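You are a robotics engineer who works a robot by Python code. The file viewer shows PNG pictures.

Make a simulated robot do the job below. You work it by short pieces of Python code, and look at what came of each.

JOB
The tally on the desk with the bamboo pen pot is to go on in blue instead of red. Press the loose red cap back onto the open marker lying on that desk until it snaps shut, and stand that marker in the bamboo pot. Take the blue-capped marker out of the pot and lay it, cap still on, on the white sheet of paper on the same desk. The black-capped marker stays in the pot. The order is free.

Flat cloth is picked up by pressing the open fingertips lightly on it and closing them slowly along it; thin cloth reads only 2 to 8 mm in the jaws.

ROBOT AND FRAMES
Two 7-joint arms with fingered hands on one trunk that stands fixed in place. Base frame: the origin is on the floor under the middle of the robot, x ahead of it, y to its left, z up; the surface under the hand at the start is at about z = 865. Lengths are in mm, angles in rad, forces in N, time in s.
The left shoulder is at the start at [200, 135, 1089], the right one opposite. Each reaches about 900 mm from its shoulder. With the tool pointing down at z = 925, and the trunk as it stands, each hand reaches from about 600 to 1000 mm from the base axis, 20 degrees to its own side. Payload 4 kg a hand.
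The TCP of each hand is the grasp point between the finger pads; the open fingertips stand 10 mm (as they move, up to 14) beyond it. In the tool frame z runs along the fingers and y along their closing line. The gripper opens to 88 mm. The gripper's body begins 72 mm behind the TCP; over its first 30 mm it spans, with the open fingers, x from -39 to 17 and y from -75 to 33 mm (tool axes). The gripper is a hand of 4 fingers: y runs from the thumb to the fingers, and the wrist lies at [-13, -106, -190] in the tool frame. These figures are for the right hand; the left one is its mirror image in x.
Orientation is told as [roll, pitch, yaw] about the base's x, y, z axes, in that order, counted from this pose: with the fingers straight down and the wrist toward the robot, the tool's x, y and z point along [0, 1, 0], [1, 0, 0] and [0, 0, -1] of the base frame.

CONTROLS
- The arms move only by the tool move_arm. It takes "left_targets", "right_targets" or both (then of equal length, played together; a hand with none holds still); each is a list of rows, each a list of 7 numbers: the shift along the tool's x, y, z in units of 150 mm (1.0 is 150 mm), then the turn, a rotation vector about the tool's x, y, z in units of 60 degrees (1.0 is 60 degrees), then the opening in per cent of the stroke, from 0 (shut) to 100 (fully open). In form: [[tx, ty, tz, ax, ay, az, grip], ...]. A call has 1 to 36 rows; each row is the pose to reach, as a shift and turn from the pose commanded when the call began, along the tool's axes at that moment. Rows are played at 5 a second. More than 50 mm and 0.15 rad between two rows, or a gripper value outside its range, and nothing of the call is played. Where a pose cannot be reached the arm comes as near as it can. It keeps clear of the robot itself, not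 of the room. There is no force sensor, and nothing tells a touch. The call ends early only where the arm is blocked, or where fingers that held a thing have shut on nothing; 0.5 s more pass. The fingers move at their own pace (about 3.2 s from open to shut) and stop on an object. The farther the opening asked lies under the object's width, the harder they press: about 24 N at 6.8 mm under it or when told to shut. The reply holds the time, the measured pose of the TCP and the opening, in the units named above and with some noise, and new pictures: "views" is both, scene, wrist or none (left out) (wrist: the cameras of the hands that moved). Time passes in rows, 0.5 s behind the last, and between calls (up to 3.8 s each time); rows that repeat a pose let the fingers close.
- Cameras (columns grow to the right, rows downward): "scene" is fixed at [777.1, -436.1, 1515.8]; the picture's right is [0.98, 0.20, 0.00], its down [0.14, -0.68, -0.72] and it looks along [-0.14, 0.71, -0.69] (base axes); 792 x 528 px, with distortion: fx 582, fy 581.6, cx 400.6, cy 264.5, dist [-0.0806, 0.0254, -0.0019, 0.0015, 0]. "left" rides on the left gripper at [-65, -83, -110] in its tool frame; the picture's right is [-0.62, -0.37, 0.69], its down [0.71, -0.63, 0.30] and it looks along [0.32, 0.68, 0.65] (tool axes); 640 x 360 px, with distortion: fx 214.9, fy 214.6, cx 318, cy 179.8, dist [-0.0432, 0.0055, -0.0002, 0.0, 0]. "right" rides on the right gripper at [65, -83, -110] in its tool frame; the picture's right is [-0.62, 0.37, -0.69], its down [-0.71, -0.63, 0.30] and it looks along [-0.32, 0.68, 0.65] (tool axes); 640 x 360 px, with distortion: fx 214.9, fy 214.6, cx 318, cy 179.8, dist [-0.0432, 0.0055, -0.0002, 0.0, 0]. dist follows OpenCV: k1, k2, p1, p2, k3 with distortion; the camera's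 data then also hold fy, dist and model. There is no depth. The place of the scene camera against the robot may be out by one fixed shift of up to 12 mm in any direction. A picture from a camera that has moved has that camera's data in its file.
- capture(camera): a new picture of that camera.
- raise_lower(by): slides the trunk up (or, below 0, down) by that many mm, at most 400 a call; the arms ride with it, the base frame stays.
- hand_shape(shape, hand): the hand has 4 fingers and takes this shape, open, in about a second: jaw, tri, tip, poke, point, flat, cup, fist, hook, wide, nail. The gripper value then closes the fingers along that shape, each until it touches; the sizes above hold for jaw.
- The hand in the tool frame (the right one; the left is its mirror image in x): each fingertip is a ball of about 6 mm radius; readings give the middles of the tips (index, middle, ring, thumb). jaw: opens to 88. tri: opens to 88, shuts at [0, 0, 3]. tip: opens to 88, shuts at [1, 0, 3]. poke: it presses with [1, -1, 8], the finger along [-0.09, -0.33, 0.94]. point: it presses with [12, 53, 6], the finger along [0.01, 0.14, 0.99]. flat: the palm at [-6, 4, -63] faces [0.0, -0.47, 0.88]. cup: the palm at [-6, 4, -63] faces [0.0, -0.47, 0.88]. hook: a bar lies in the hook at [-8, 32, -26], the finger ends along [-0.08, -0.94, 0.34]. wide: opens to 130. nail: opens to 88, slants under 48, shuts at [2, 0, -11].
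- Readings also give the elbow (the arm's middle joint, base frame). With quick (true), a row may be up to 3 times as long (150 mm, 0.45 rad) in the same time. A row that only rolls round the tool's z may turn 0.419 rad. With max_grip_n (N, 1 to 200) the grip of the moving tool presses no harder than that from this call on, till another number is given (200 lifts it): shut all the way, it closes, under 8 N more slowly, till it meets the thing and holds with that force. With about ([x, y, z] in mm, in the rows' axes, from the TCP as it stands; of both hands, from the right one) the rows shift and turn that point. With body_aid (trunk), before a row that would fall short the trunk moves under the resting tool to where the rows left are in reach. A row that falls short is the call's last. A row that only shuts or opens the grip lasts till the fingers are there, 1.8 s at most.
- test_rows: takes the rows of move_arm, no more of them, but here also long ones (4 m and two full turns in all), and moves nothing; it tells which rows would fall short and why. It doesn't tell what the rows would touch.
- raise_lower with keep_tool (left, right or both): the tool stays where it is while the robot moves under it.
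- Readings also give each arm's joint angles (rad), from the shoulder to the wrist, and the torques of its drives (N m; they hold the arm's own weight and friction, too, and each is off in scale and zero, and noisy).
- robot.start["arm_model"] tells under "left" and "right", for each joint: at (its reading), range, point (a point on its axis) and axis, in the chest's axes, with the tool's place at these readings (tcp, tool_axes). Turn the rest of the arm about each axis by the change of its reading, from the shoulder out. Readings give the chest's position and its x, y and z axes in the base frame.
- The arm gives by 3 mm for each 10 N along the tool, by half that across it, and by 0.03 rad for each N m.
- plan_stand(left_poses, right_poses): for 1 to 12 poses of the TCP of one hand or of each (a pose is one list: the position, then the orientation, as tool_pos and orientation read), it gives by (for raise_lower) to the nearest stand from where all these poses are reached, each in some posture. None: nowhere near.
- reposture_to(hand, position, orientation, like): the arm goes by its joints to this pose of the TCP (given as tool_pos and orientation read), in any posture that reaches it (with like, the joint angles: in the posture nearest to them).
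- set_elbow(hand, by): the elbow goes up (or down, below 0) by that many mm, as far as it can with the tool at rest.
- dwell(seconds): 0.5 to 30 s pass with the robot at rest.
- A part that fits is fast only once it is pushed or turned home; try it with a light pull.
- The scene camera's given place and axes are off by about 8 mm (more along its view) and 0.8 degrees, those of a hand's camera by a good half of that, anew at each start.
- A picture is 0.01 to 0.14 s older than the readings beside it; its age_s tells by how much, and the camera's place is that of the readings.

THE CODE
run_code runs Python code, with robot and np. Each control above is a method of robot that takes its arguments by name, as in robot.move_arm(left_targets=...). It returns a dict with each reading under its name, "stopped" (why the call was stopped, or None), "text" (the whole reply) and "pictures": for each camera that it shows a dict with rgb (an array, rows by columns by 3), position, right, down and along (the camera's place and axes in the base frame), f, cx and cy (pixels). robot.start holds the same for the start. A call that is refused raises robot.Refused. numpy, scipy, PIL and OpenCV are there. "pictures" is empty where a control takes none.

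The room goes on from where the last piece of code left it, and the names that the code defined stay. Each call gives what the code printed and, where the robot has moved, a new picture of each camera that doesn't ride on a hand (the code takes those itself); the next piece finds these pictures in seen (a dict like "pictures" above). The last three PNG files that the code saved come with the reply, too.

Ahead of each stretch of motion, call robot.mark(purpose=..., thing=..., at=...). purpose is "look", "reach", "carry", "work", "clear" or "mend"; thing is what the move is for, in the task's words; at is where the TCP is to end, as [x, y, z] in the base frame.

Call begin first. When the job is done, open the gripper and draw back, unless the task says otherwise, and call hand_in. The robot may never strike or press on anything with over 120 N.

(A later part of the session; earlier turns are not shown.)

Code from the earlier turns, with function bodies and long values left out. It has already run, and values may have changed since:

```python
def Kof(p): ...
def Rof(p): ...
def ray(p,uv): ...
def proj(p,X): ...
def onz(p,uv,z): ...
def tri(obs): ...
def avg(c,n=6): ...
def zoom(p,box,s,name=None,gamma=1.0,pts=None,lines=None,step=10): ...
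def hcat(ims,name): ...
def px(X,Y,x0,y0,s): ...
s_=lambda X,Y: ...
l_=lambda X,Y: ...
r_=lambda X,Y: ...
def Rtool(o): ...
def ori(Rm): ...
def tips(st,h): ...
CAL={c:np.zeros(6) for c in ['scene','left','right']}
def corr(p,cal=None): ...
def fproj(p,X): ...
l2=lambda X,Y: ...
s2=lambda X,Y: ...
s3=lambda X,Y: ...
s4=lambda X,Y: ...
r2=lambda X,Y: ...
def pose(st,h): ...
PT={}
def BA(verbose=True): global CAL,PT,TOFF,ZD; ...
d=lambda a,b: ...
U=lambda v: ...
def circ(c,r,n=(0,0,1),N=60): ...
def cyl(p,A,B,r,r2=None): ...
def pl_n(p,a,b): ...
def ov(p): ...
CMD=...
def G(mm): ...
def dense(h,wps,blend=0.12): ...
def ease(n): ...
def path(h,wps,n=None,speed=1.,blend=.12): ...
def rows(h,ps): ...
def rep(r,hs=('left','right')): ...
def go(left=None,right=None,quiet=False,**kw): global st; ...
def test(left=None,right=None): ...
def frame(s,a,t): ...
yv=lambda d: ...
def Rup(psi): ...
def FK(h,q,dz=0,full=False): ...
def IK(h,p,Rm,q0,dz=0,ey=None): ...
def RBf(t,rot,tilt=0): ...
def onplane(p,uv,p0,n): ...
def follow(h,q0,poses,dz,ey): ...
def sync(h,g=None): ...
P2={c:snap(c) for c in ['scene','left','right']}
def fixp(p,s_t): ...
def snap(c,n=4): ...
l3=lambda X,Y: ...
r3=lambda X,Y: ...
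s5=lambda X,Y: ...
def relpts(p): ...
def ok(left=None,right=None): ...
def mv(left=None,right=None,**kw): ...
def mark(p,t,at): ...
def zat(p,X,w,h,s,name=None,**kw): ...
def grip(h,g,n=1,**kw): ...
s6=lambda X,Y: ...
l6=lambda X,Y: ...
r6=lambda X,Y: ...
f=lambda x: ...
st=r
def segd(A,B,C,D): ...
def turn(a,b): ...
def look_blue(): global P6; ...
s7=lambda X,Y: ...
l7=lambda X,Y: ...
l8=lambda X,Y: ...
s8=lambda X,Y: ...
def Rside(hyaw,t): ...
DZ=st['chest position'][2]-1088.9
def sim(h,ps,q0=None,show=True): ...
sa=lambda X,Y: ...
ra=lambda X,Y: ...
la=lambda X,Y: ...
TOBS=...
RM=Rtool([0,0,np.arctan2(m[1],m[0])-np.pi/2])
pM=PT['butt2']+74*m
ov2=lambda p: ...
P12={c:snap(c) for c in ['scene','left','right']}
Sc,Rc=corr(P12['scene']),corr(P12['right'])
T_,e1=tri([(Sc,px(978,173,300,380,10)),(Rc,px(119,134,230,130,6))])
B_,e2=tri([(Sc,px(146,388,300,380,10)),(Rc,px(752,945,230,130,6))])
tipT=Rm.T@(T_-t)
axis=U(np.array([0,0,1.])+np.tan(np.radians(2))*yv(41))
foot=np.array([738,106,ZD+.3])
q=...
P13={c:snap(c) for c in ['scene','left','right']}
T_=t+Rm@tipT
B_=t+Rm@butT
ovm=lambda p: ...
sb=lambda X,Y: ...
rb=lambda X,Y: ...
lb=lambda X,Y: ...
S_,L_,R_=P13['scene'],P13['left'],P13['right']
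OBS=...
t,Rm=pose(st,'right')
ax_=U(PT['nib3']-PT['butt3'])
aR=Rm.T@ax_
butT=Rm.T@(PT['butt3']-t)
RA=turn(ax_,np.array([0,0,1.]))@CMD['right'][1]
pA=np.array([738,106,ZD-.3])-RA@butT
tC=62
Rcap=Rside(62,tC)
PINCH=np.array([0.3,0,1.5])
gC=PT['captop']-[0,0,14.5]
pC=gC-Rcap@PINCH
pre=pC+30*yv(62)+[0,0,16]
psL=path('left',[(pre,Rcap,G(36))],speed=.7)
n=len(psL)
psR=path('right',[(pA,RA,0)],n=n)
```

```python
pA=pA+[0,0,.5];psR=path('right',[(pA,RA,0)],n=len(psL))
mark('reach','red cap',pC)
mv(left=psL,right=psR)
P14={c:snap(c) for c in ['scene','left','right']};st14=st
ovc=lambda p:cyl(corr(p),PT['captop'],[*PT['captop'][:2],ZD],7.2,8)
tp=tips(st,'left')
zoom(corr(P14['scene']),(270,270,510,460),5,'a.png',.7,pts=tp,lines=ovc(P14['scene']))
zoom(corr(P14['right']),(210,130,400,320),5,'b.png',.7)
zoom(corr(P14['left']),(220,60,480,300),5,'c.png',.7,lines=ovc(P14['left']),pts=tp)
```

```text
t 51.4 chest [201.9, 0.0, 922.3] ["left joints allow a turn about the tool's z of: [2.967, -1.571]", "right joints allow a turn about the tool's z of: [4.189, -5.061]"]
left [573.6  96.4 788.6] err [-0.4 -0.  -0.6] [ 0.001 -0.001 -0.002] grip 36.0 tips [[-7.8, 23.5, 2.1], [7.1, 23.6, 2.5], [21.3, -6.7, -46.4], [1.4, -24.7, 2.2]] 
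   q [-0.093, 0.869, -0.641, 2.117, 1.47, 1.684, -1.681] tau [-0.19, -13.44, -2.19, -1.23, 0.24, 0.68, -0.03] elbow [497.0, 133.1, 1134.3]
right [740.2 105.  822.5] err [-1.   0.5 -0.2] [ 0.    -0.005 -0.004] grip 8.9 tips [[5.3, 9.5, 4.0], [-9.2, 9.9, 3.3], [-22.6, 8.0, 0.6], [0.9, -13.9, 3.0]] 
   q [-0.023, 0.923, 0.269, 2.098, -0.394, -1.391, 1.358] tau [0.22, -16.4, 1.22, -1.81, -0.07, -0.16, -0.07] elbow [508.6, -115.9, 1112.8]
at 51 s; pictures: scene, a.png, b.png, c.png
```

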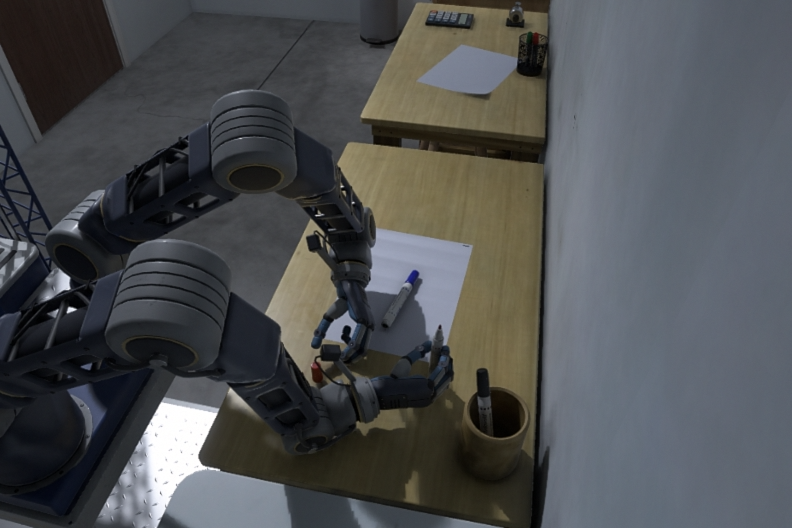

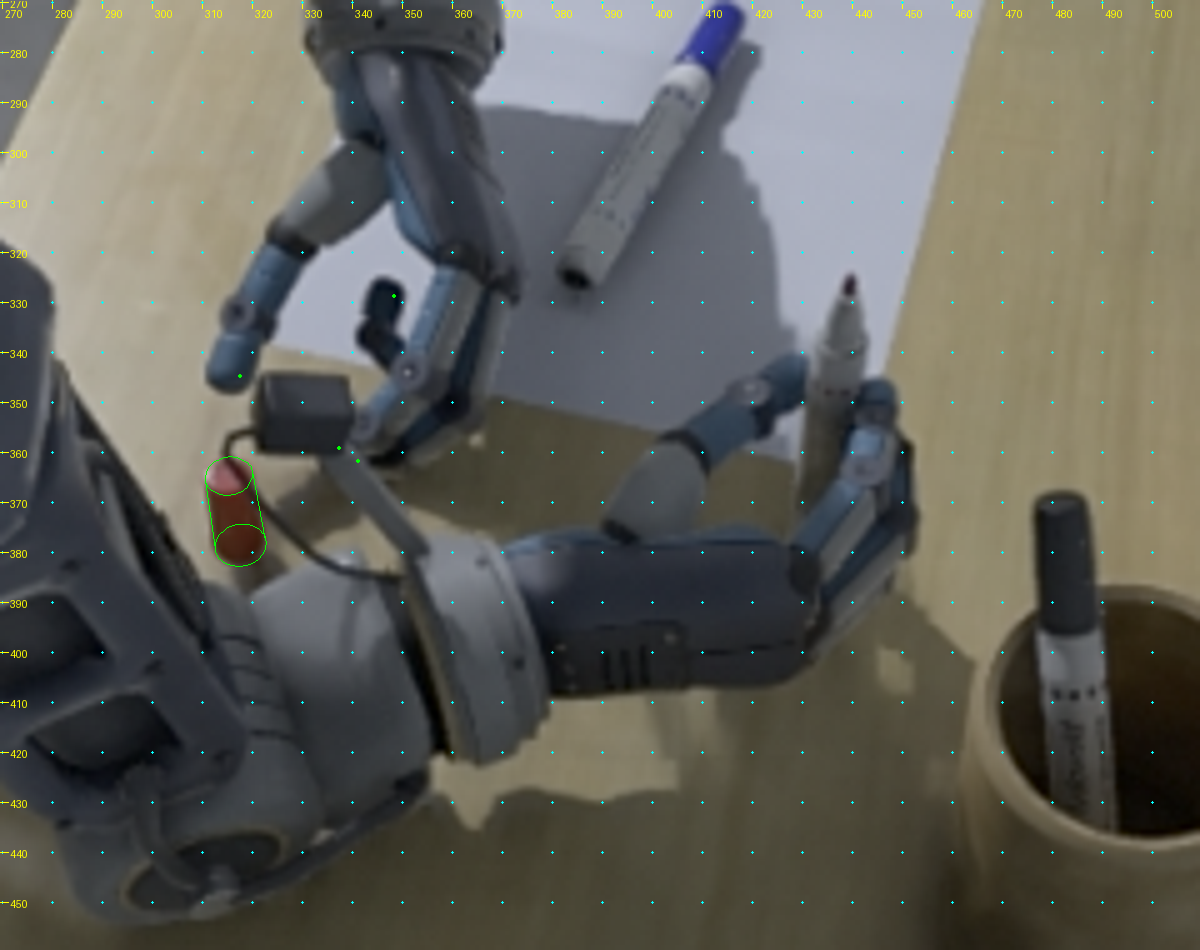

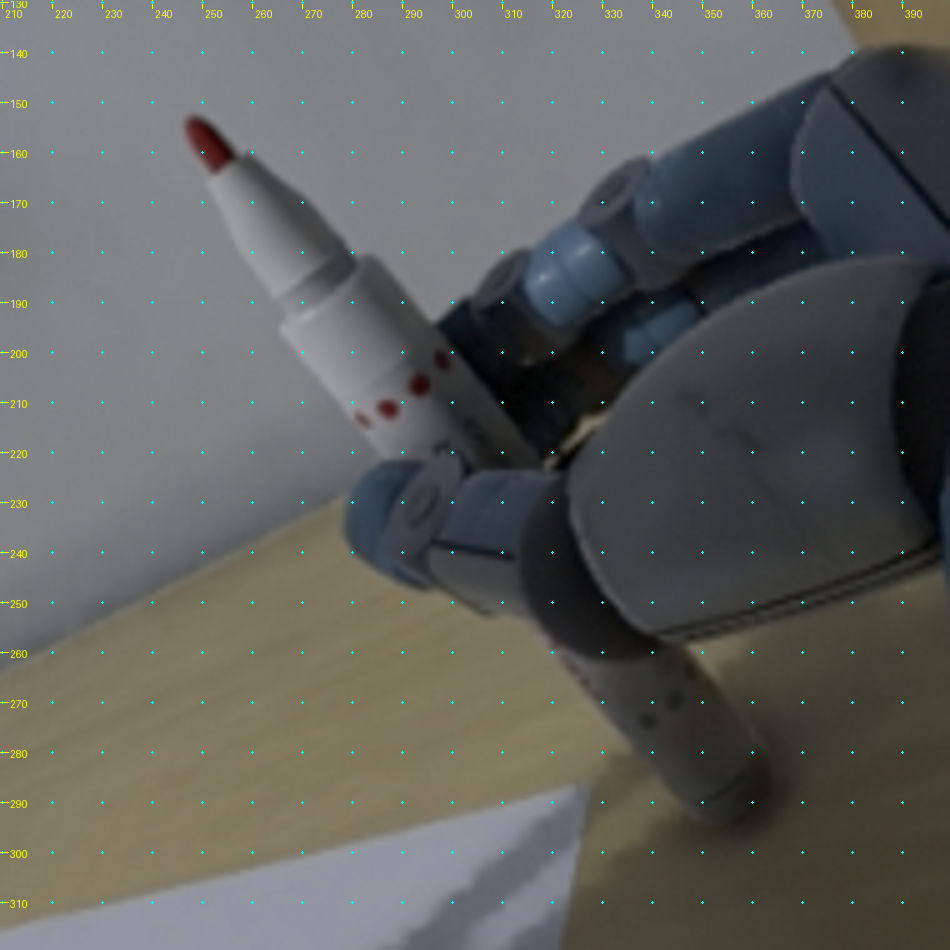

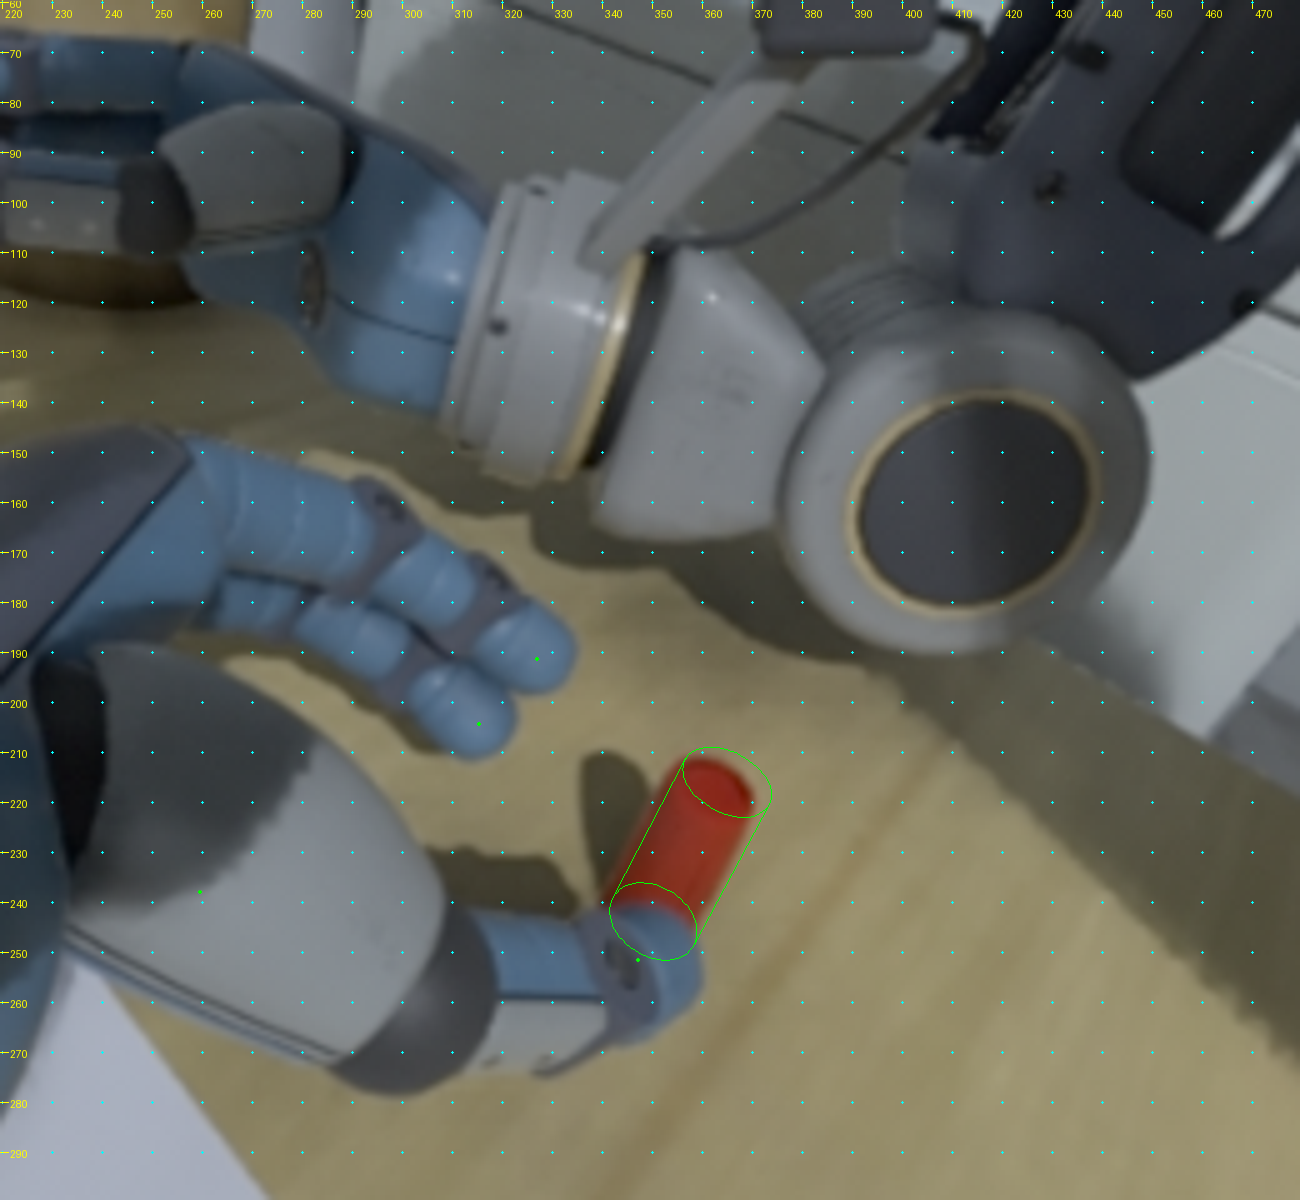

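```python
lc=lambda X,Y:px(X,Y,220,60,5)
p14=pose(st14,'left');ft=np.array(st14['left_fingertips'])
OBS+=[(P14['left'],'captop',lc(714,786),.5)]
TOBS+=[(P14['left'],'left',p14,ft[0],lc(533,651),1.),(P14['left'],'left',p14,ft[1],lc(472,716),1.),(P14['scene'],'left',p14,ft[3],sb(231,369),1.)]
BA(False);print(PT['captop'],ZD,TOFF,{c:CAL[c]*[1,1,1,1e3,1e3,1e3] for c in CAL})
ct,e=tri([(corr(P14['left']),lc(714,786)),(corr(P2['scene']),s5(741,106))]);print(ct,e)
ct=(ct+PT['captop'])/2
PINCH=np.array([0.3,-.5,2.5]);gC=np.array([ct[0],ct[1],ZD+21.5]);pC=gC-Rcap@PINCH
mark('reach','red cap',pC)
mv(left=path('left',[(pC,Rcap,G(32))],n=6))
def look_cap():
    global P15
    P15={c:snap(c) for c in ['scene','left']};tp=tips(st,'left')[[0,1,3]]
    hcat([zat(P15['scene'],pC,70,80,10,pts=tp,lines=ovc(P15['scene'])),zat(P15['left'],pC,100,100,8,pts=tp,lines=ovc(P15['left']))],'a.png')
look_cap()
```

```text
[559.878  69.625 785.708] 749.9484105124378 [ 0.326 -0.217 -0.43 ] {'scene': array([ 9.637, -3.109,  8.422,  4.968, -7.466,  2.792]), 'left': array([-2.493, -0.925, -1.624, -0.762,  2.117,  5.481]), 'right': array([ 4.422,  2.326, -1.286, -0.019, -2.607,  5.117])}
[559.886  69.907 785.504] [0.3, 0.3]
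t 53.1 chest [201.9, 0.0, 922.8] ["left joints allow a turn about the tool's z of: [3.142, -1.571]"]
left [561.   70.2 773.5] err [-0.3 -1.2  0.6] [ 0.005 -0.     0.001] grip 32.4 tips [[-7.2, 23.2, 3.0], [7.3, 22.0, 3.3], [21.3, -6.7, -46.4], [-0.4, -23.2, 2.3]] 
   q [-0.14, 0.888, -0.62, 2.183, 1.525, 1.66, -1.74] tau [0.04, -13.85, -2.27, -1.21, 0.1, 0.75, -0.01] elbow [499.8, 117.0, 1127.5]
at 53 s; pictures: scene, a.png
```

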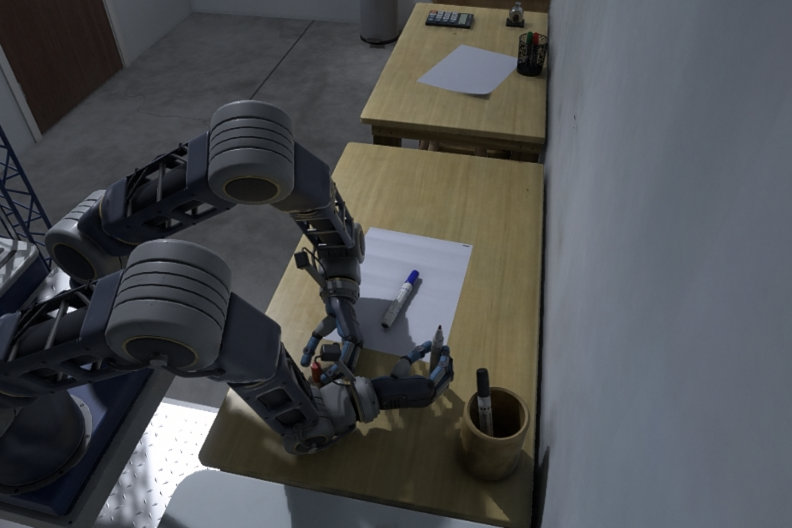

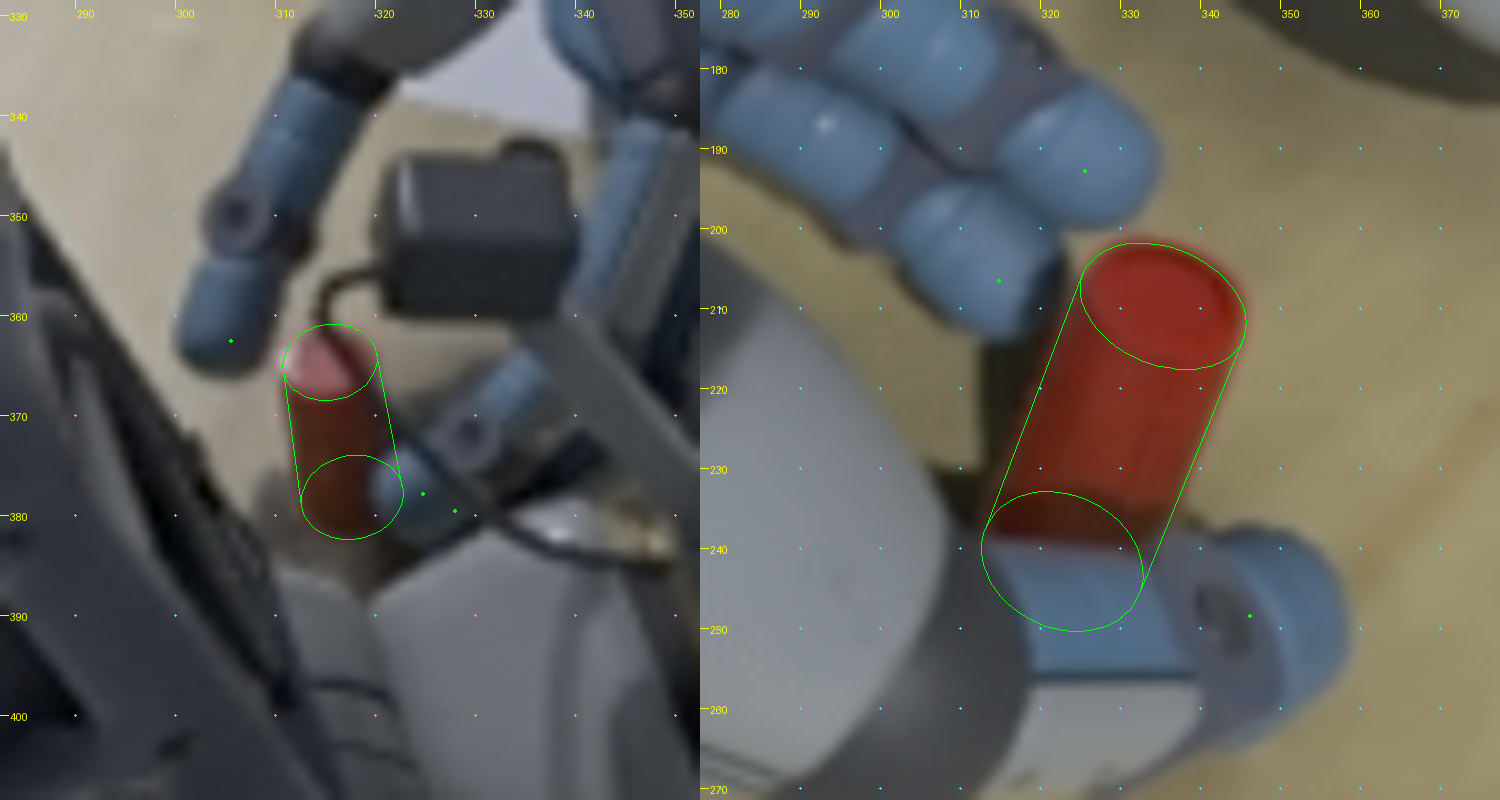

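```python
grip('left',0,max_grip_n=8)
look_cap()
rep(st,['right'])
```

```text
t 54.8 chest [201.9, 0.0, 922.8] ["left joints allow a turn about the tool's z of: [3.142, -1.571]"]
left [561.   70.4 773.6] err [-0.3 -1.   0.7] [ 0.005 -0.     0.001] grip 12.2 tips [[-7.3, 9.0, 2.3], [6.9, 10.7, 3.1], [21.4, -6.6, -51.7], [-0.8, -13.2, 1.6]] 
   q [-0.14, 0.888, -0.62, 2.183, 1.524, 1.66, -1.74] tau [0.05, -13.98, -2.08, -0.91, 0.15, 0.76, -0.06] elbow [499.8, 117.0, 1127.5]
right [740.  105.  822.6] err [-1.2  0.5 -0.1] [ 0.002 -0.006 -0.004] grip 9.7 tips [[5.3, 9.5, 4.0], [-9.2, 9.9, 3.3], [-22.7, 8.9, 0.2], [-0.4, -13.2, 2.2]] 
   q [-0.023, 0.925, 0.269, 2.098, -0.394, -1.393, 1.356] tau [0.3, -15.69, 1.01, -1.82, -0.01, 0.02, -0.12] elbow [508.6, -115.9, 1112.8]
at 55 s; pictures: scene, a.png
```

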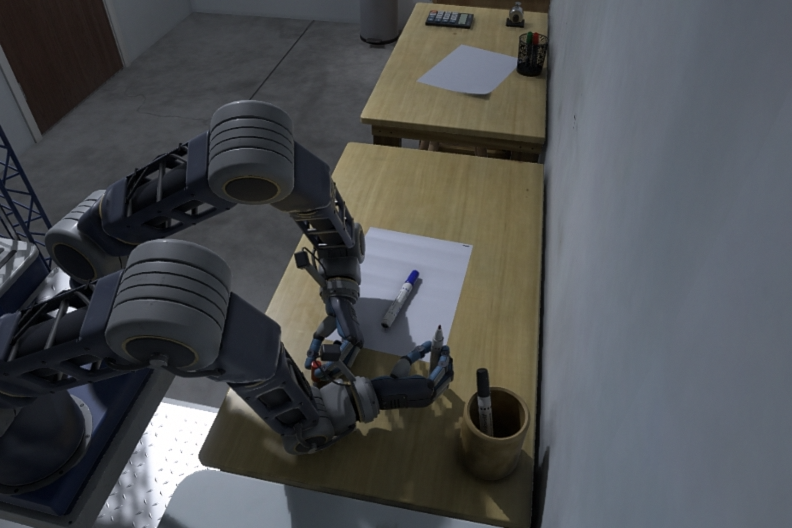

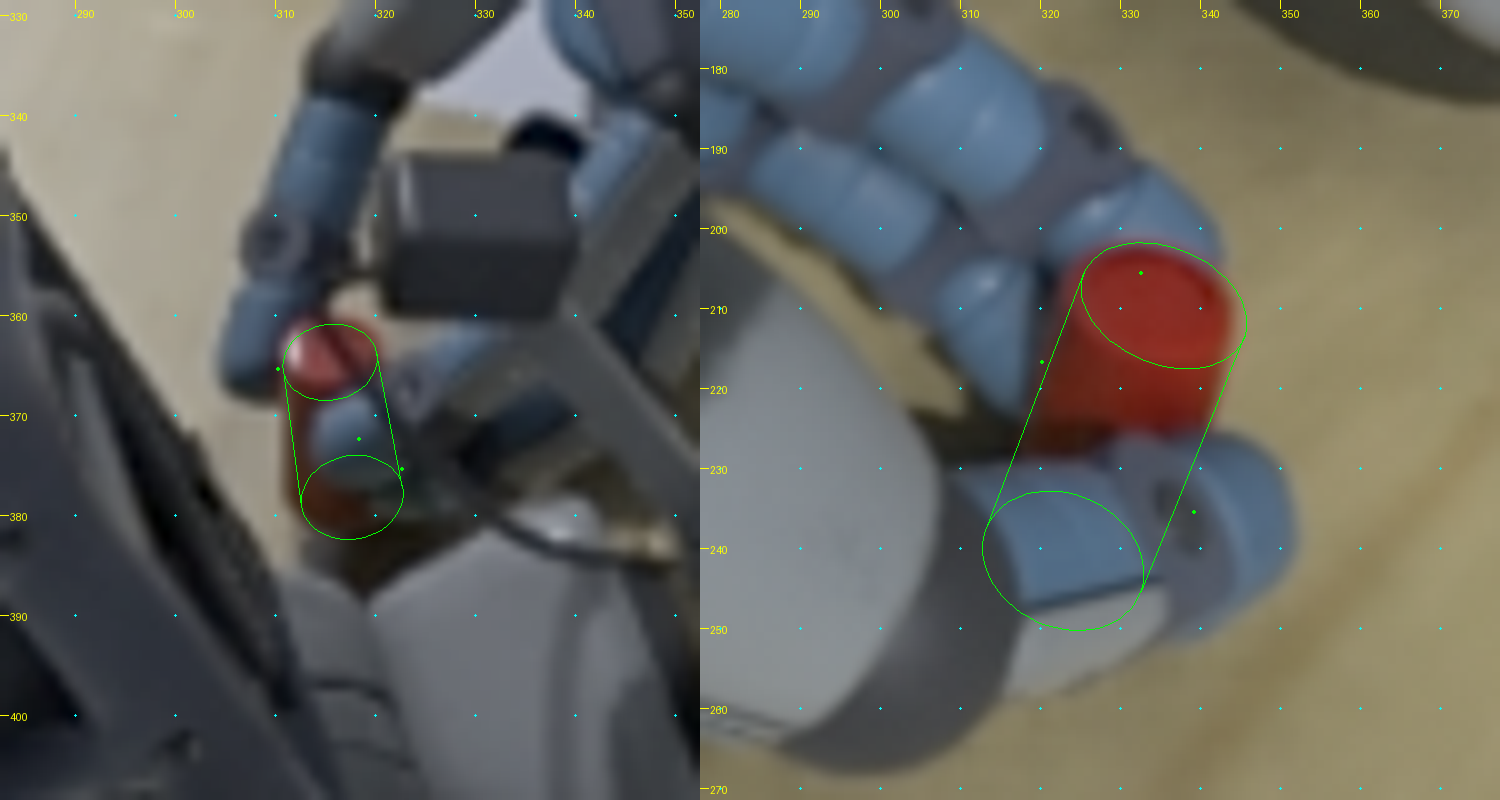

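```python
RD=Rside(85,tC);pD=np.array([738,107,914.])
ps=path('left',[(pC+[2,8,22],Rcap,0),(np.array([600,135,860.]),Rside(70,tC),0),(np.array([680,140,918.]),Rside(80,tC),0),(pD,RD,0)],speed=.55,blend=.1)
mark('carry','red cap',pD)
mv(left=ps)
def look_asm(n=4,lines=None):
    global PA
    PA={c:snap(c,n) for c in ['scene','left','right']}
    kw=lambda c:dict(lines=lines(corr(PA[c]))) if lines else {}
    zoom(corr(PA['scene']),(405,280,475,370),12,'a.png',.6,**kw('scene'))
    zoom(corr(PA['right']),(180,80,320,230),7,'b.png',.6,**kw('right'))
    zoom(corr(PA['left']),(250,170,380,340),6,'c.png',.6,**kw('left'))
look_asm();rep(st,['right'])
```

```text
t 58.1 chest [201.2, 0.1, 924.4] ["left joints allow a turn about the tool's z of: [2.269, -2.269]"]
left [737.9 107.6 914.4] err [-0.1  0.6  0.4] [ 0.    -0.    -0.003] grip 12.6 tips [[-7.3, 9.0, 2.3], [6.9, 10.7, 3.1], [20.5, -4.0, -55.7], [-1.2, -13.5, 2.0]] 
   q [-0.19, 0.705, -0.724, 1.819, 1.752, 1.473, -1.049] tau [-0.24, -14.49, -2.3, -3.58, 0.65, 0.46, -0.04] elbow [453.0, 109.8, 1181.9]
right [740.  105.2 822.6] err [-1.2  0.7 -0.1] [ 0.002 -0.006 -0.004] grip 9.7 tips [[5.3, 9.5, 4.0], [-9.2, 9.9, 3.3], [-22.7, 8.9, 0.2], [-0.4, -13.2, 2.2]] 
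   q [-0.023, 0.925, 0.269, 2.098, -0.396, -1.393, 1.358] tau [0.38, -15.63, 0.88, -1.82, 0.01, -0.03, -0.13] elbow [508.6, -115.9, 1112.8]
at 58 s; pictures: scene, a.png, b.png, c.png
```

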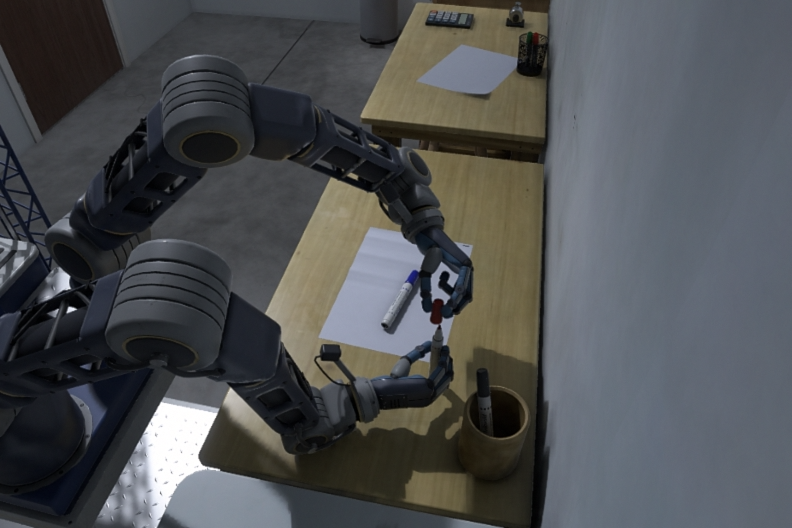

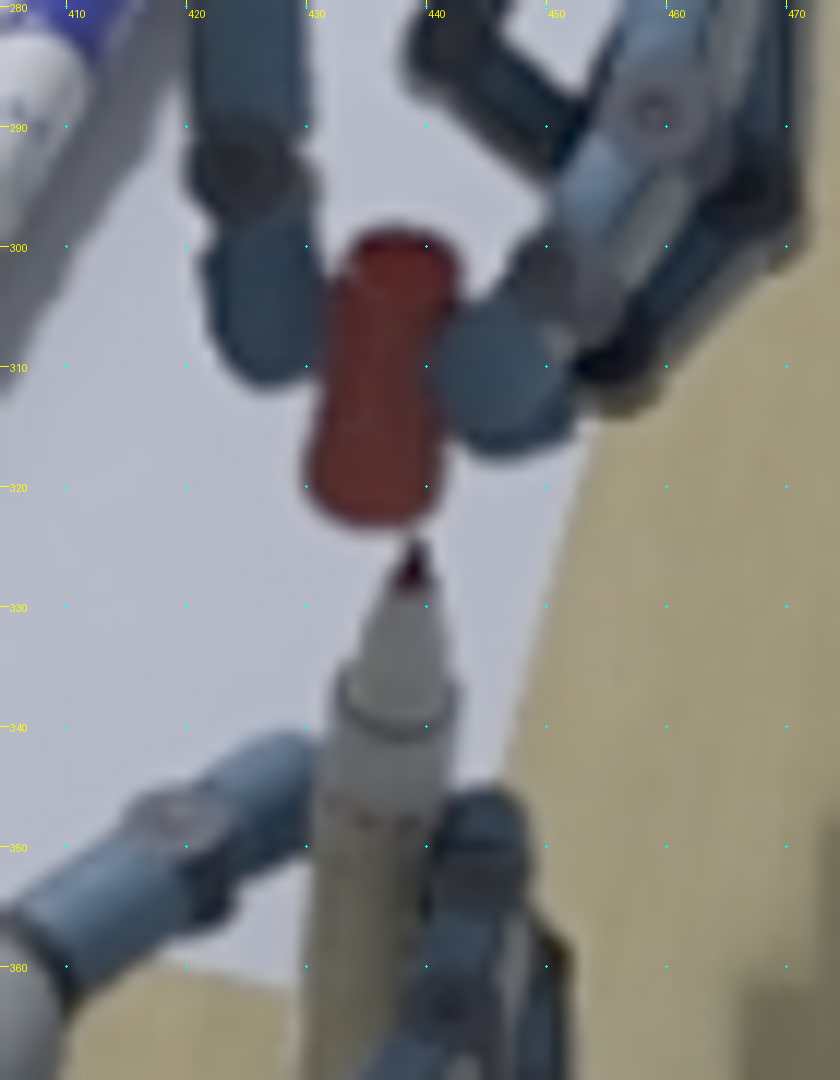

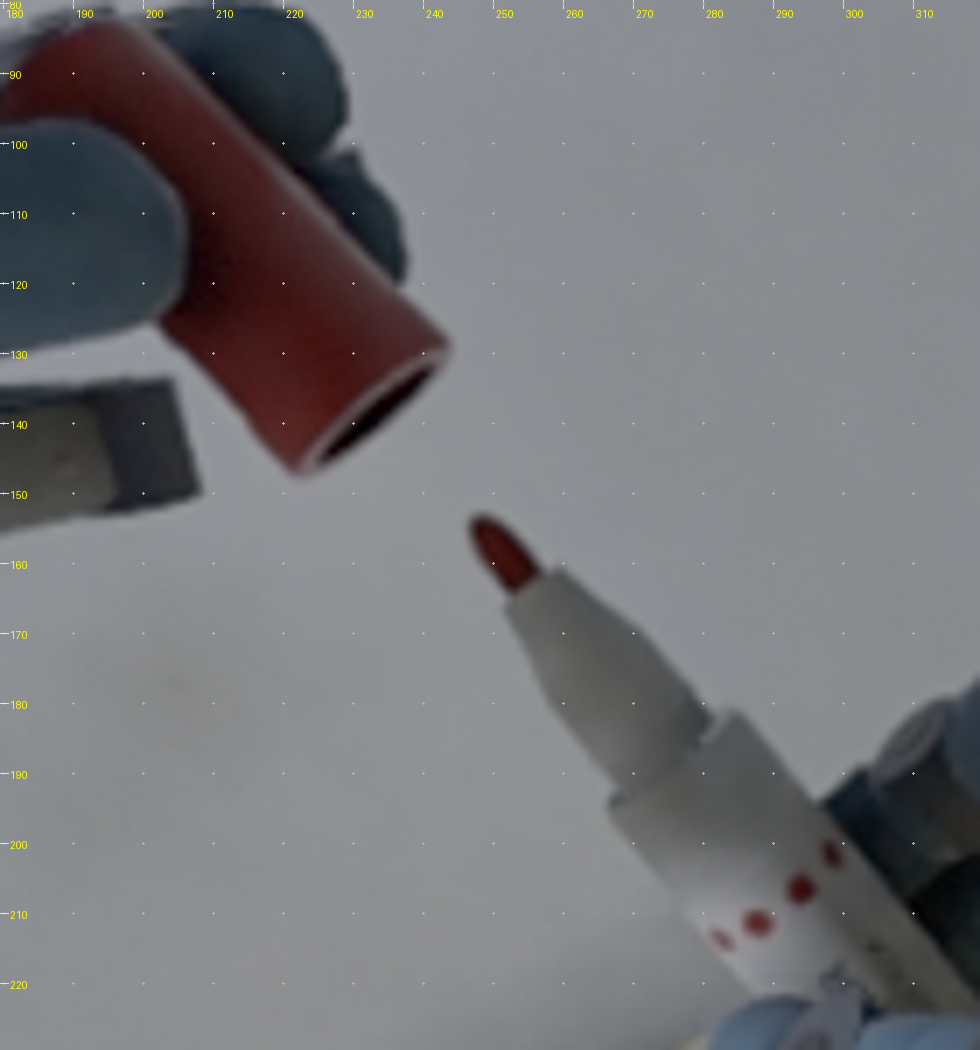

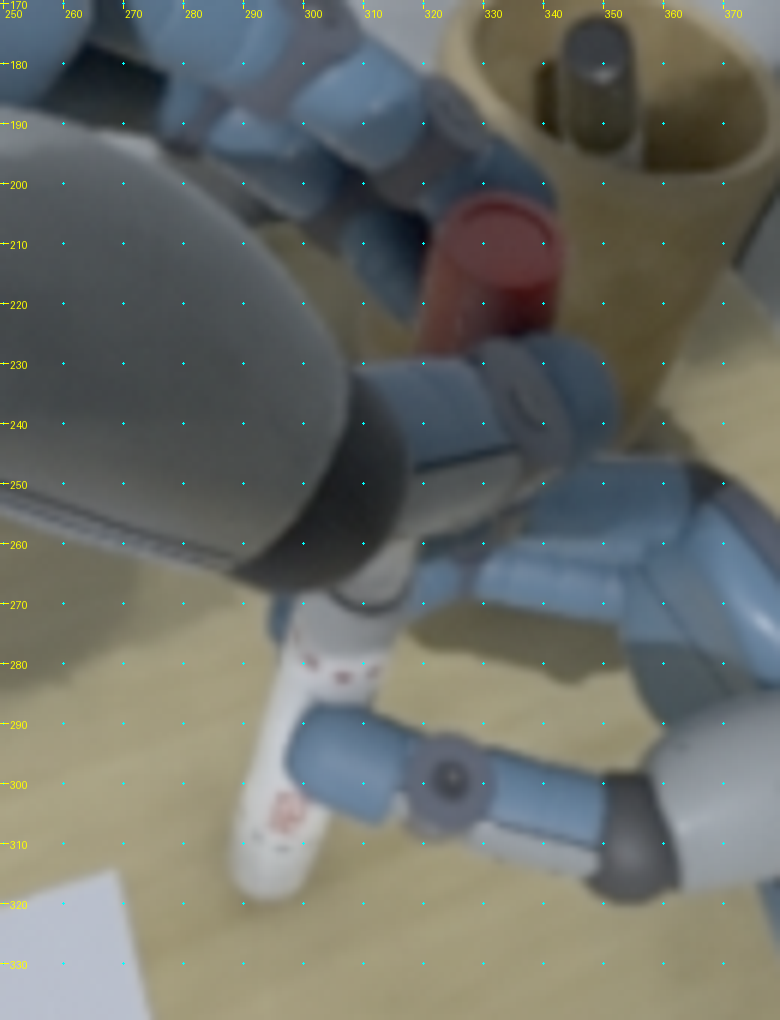

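```python
sd=lambda X,Y:px(X,Y,405,280,12);rd=lambda X,Y:px(X,Y,180,80,7);ld=lambda X,Y:px(X,Y,250,170,6)
Sc,Lc,Rc=[corr(PA[c]) for c in ['scene','left','right']]
mouth,e=tri([(Sc,sd(372,476)),(Rc,rd(375,411))]);print('mouth',mouth,e)
ctop,e=tri([(Sc,sd(403,266)),(Lc,ld(500,240)),(Rc,rd(48,60))]);print('top',ctop,e,np.linalg.norm(ctop-mouth))
nib,e=tri([(Sc,sd(413,566)),(Rc,rd(503,551))]);print('nib',nib,e)
sh,e=tri([(Sc,sd(397,692)),(Rc,rd(671,757)),(Lc,ld(355,598))]);print('sh',sh,e)
sh2,e=tri([(Sc,sd(397,692)),(Rc,rd(671,757))]);print('sh',sh2,e)
bu,e=tri([(Rc,rb(728,778)),(Lc,ld(268,868))]);print('butt',bu,e)
aM=U(nib-bu);aCap=U(ctop-mouth);print(aM,U(nib-sh2),aCap)
ov=lambda p:cyl(p,ctop,mouth,7.2,8.1)+cyl(p,nib-24*aM,nib-125.5*aM,8)
zoom(Sc,(405,280,475,370),12,'a.png',.6,lines=ov(Sc));zoom(Rc,(160,60,380,310),5,'b.png',.6,lines=ov(Rc));zoom(Lc,(250,170,380,340),6,'c.png',.6,lines=ov(Lc))
```

```text
mouth [734.588 105.907 891.503] [0.4, 0.4]
top [736.185 108.801 927.3  ] [1.1, 0.9, 0.9] 35.94969000858831
nib [739.81 107.71 875.29] [0.3, 0.3]
sh [738.868 108.706 850.004] [0.3, 1.2, 1.4]
sh [739.229 107.879 850.856] [0.0, 0.0]
butt [735.519 107.424 749.942] [0.2, 0.2]
[0.034 0.002 0.999] [ 0.024 -0.007  1.   ] [0.044 0.08  0.996]
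at 58 s; pictures: a.png, b.png, c.png
```

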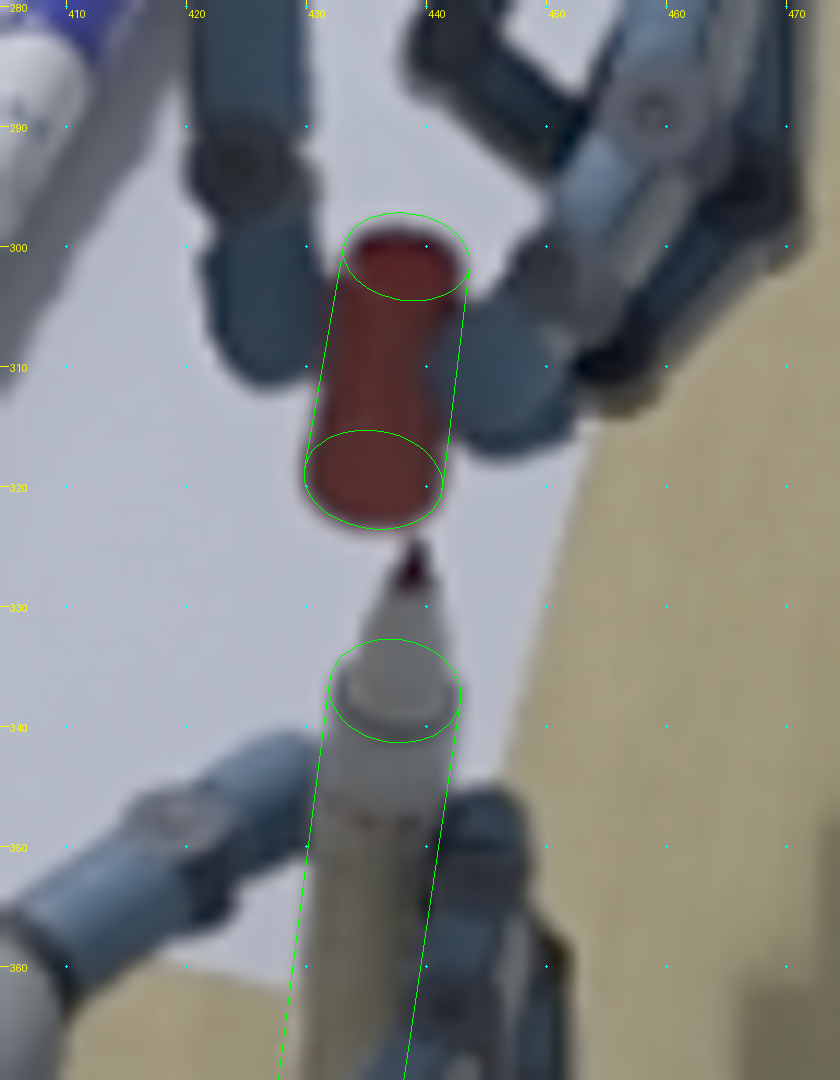

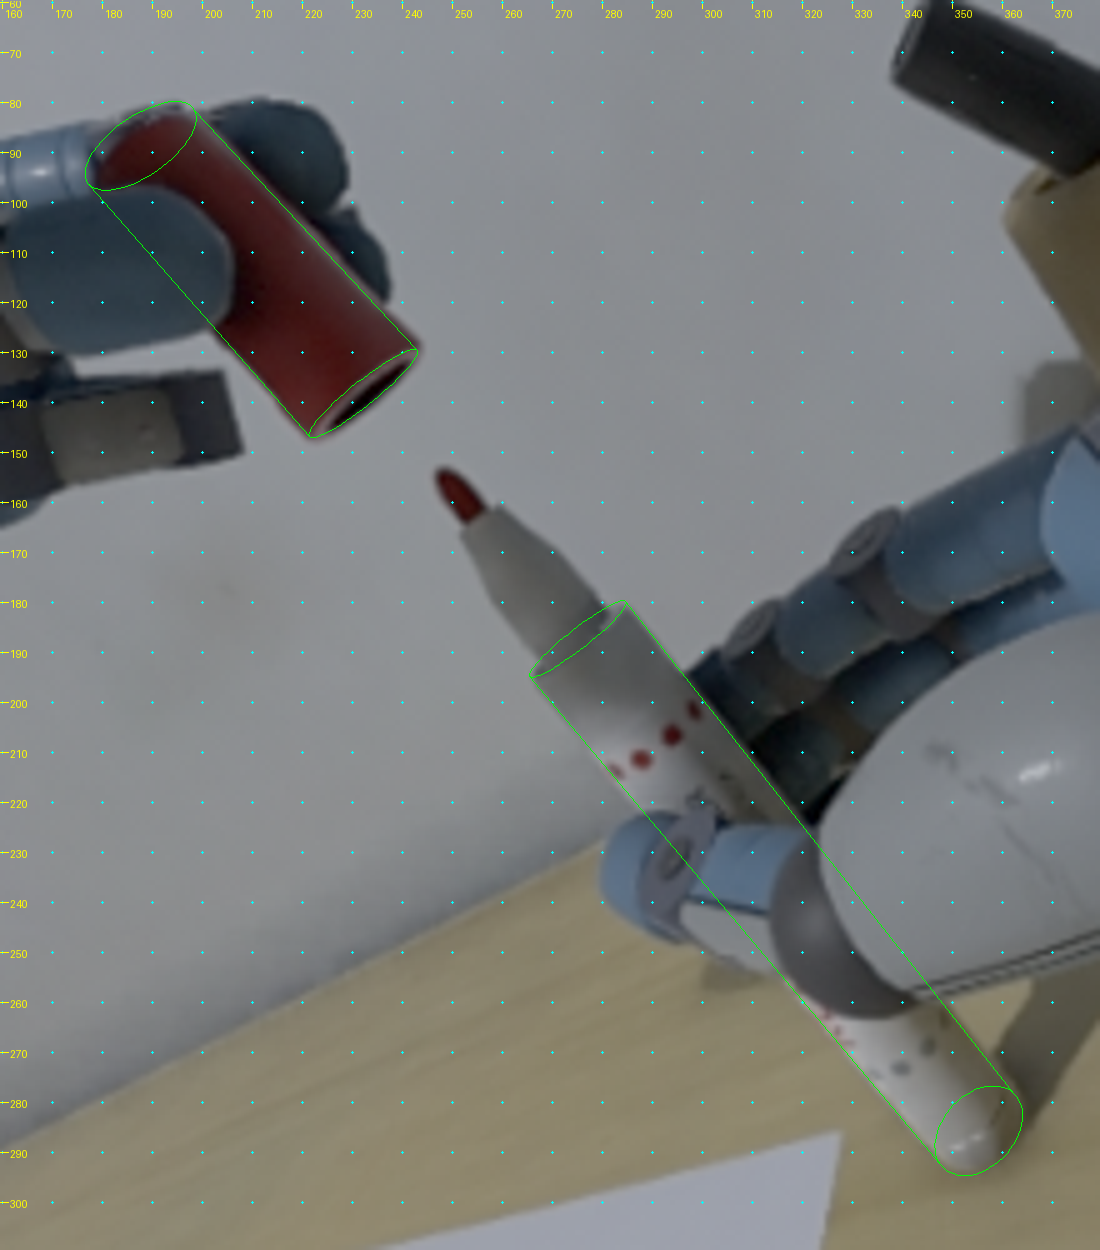

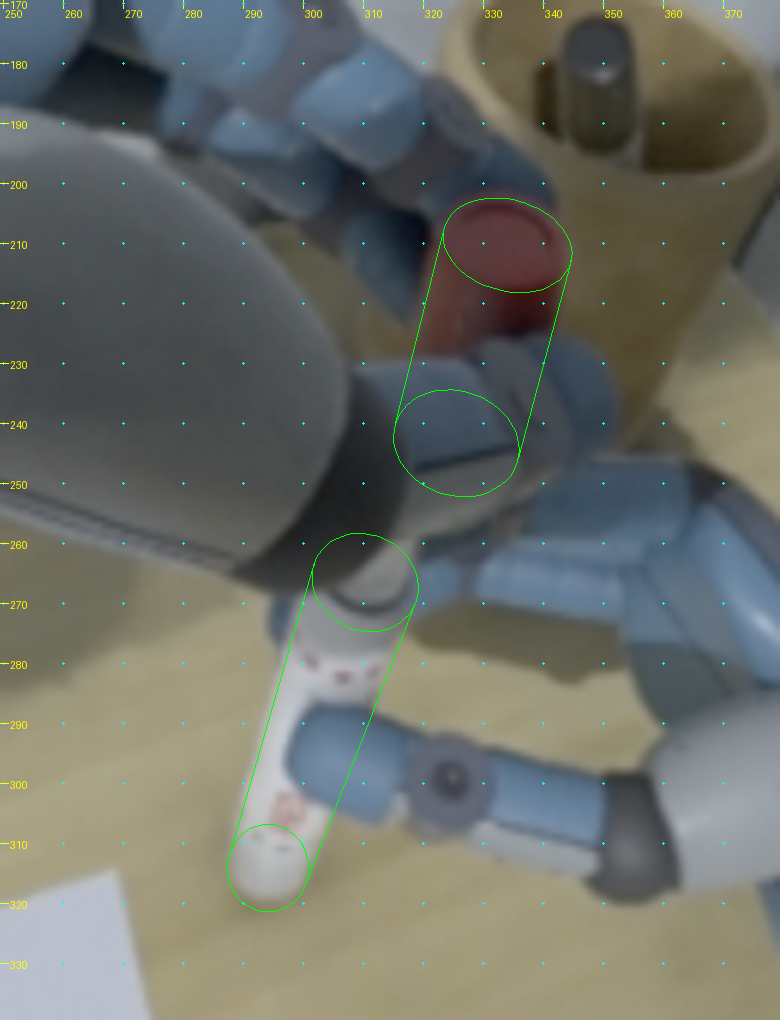

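```python
aM=U([.022,-.005,1]);shM=np.array([739.25,107.85,850.9]);aCap=U([.045,.075,1])
t,Rm=pose(st,'left');mouthT=Rm.T@(mouth-t);aCT=Rm.T@aCap
RD=turn(aCap,aM)@Rm
at=lambda gap,off=(0,0,0):shM+gap*aM+np.array(off)-RD@mouthT
mark('work','red cap onto the open marker',at(0))
mv(left=path('left',[(at(31),RD,0),(at(13),RD,0)],n=8))
def look_asm(n=4):
    global PA
    PA={c:snap(c,n) for c in ['scene','left','right']}
    t,Rm=pose(st,'left');mo=t+Rm@mouthT;print('mouth est',mo-shM)
    ln=lambda p:[[shM-30*aM,shM+60*aM],circ(shM,8.2,aM)]
    Sc,Lc,Rc=[corr(PA[c]) for c in ['scene','left','right']]
    hcat([zoom(Sc,(415,295,465,365),12,None,.6,lines=ln(Sc)[:1],pts=[mo]),zoom(Rc,(200,105,320,225),7,None,.6,lines=ln(Rc)[:1],pts=[mo])],'a.png')
    zoom(Lc,(250,170,380,340),5,'c.png',.6,lines=ln(Lc)[:1])
look_asm();rep(st,['right'])
```

```text
t 60.1 chest [201.2, 0.1, 924.4] ["left joints allow a turn about the tool's z of: [2.269, -2.443]"]
left [743.5 108.6 885.5] err [ 1.2  1.  -1.4] [0.001 0.002 0.002] grip 12.6 tips [[-8.0, 9.4, 3.0], [7.4, 11.1, 2.7], [20.5, -4.0, -55.7], [-0.5, -13.2, 2.5]] 
   q [-0.202, 0.74, -0.723, 1.822, 1.765, 1.417, -1.131] tau [0.05, -14.65, -2.66, -4.15, 0.67, 0.51, -0.01] elbow [461.9, 105.8, 1168.8]
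mouth est [ 1.428  0.906 11.575]
right [740.  105.1 822.6] err [-1.2  0.6 -0.1] [ 0.002 -0.006 -0.004] grip 9.7 tips [[5.3, 9.5, 4.0], [-9.2, 9.9, 3.3], [-22.7, 8.9, 0.2], [-0.4, -13.2, 2.2]] 
   q [-0.023, 0.925, 0.269, 2.098, -0.396, -1.393, 1.358] tau [0.4, -15.7, 0.89, -1.81, 0.02, 0.01, -0.12] elbow [508.6, -115.9, 1112.8]
at 60 s; pictures: scene, a.png, c.png
```

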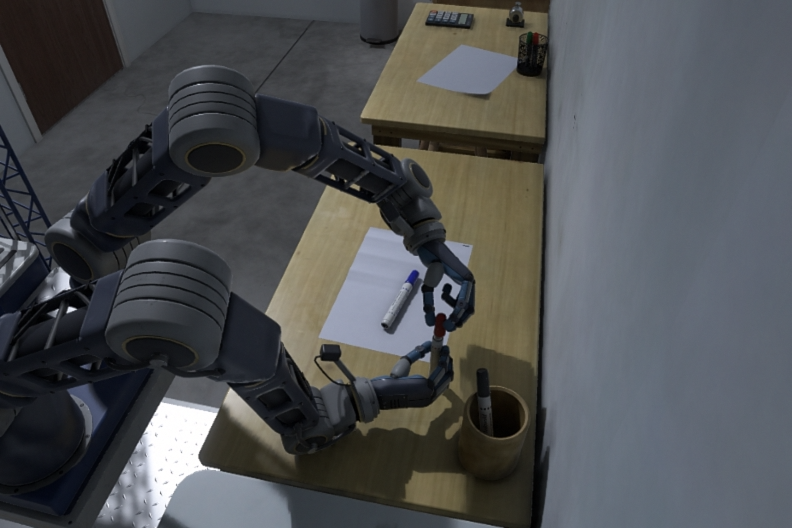

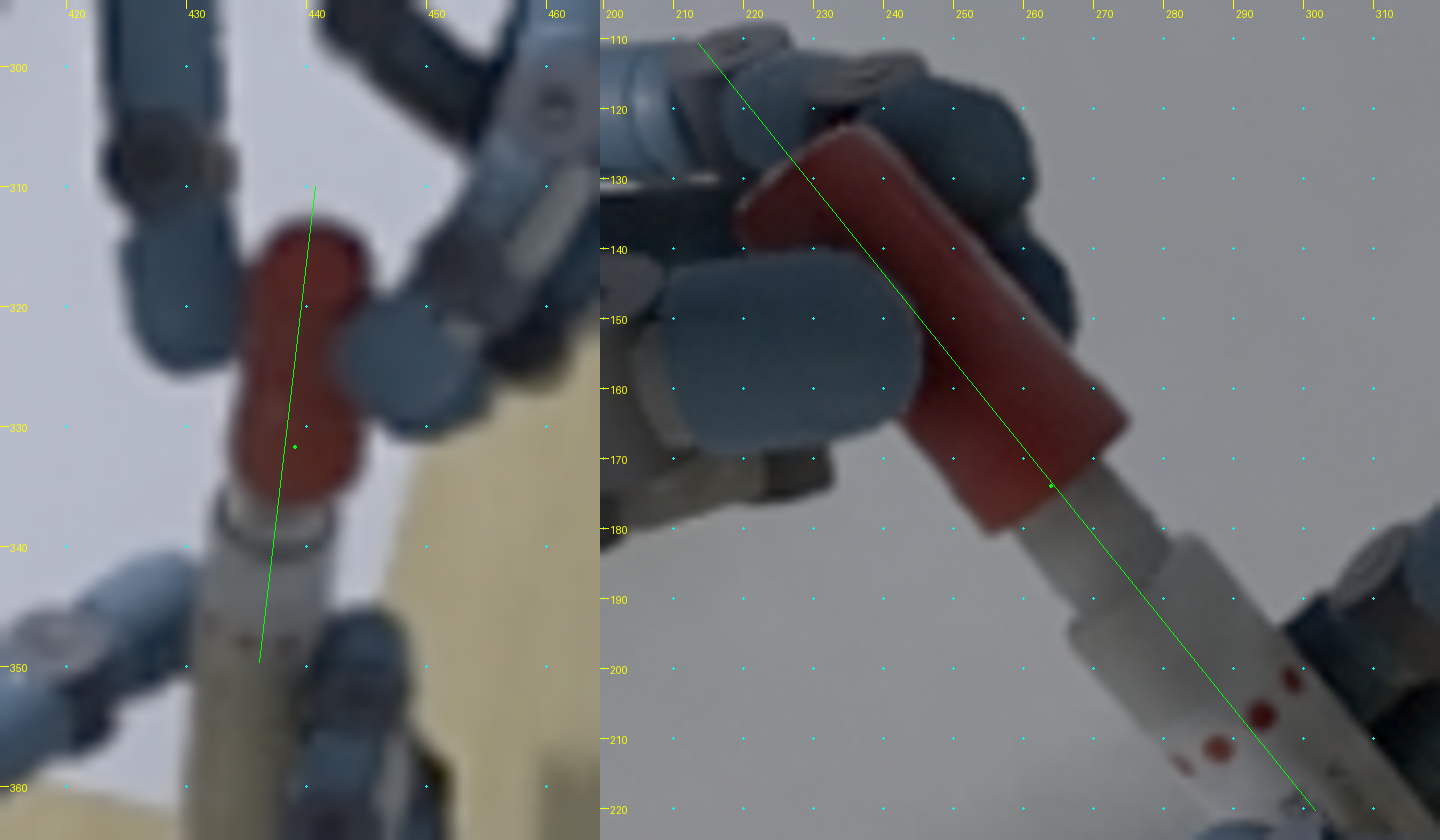

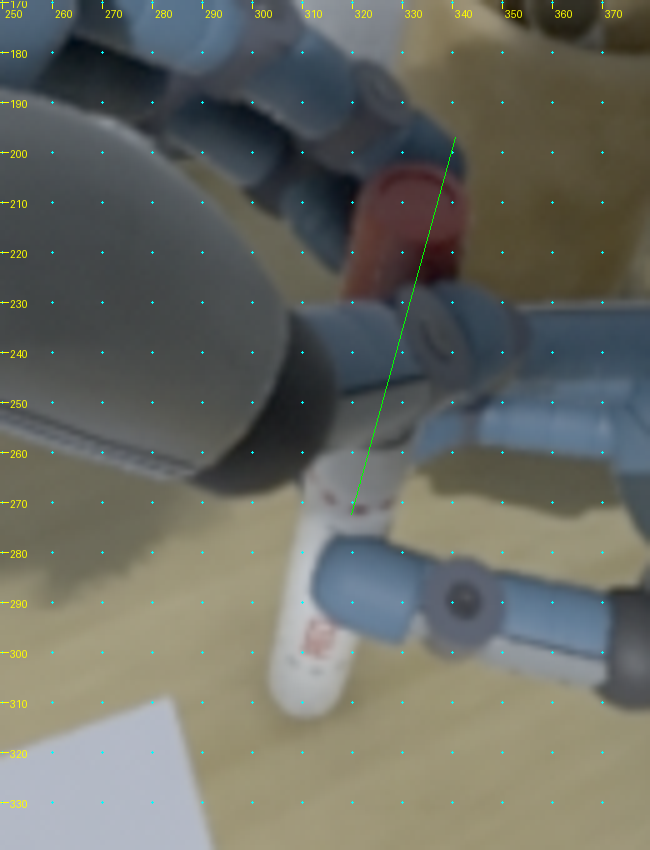

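```python
off=(-1.1,-.5,0)
mv(left=path('left',[(at(10,off),RD,0),(at(-2,off),RD,0)],n=8),max_grip_n=14)
look_asm();rep(st,['right'])
```

```text
t 62.0 chest [201.1, 0.1, 924.5] ["left joints allow a turn about the tool's z of: [2.269, -2.443]"]
left [741.9 107.2 875. ] err [ 1.  -0.   3.1] [-0.001 -0.002  0.002] grip 10.9 tips [[-7.4, 7.5, 2.9], [8.3, 9.3, 2.4], [20.5, -4.0, -55.7], [-1.0, -12.1, 2.1]] 
   q [-0.194, 0.759, -0.709, 1.836, 1.782, 1.419, -1.166] tau [-0.19, -11.79, -2.22, -2.53, -0.13, -0.36, -0.18] elbow [466.2, 107.6, 1168.9]
mouth est [-0.083 -0.528  1.064]
right [740.1 105.  822.6] err [-1.1  0.5 -0.1] [ 0.002 -0.006 -0.004] grip 9.5 tips [[5.3, 9.5, 4.0], [-9.2, 9.9, 3.3], [-22.7, 8.9, 0.2], [-0.4, -13.2, 2.2]] 
   q [-0.023, 0.925, 0.269, 2.096, -0.396, -1.393, 1.356] tau [0.26, -15.44, 1.08, -1.83, -0.09, 0.0, -0.1] elbow [508.6, -115.9, 1112.8]
at 62 s; pictures: scene, a.png, c.png
```

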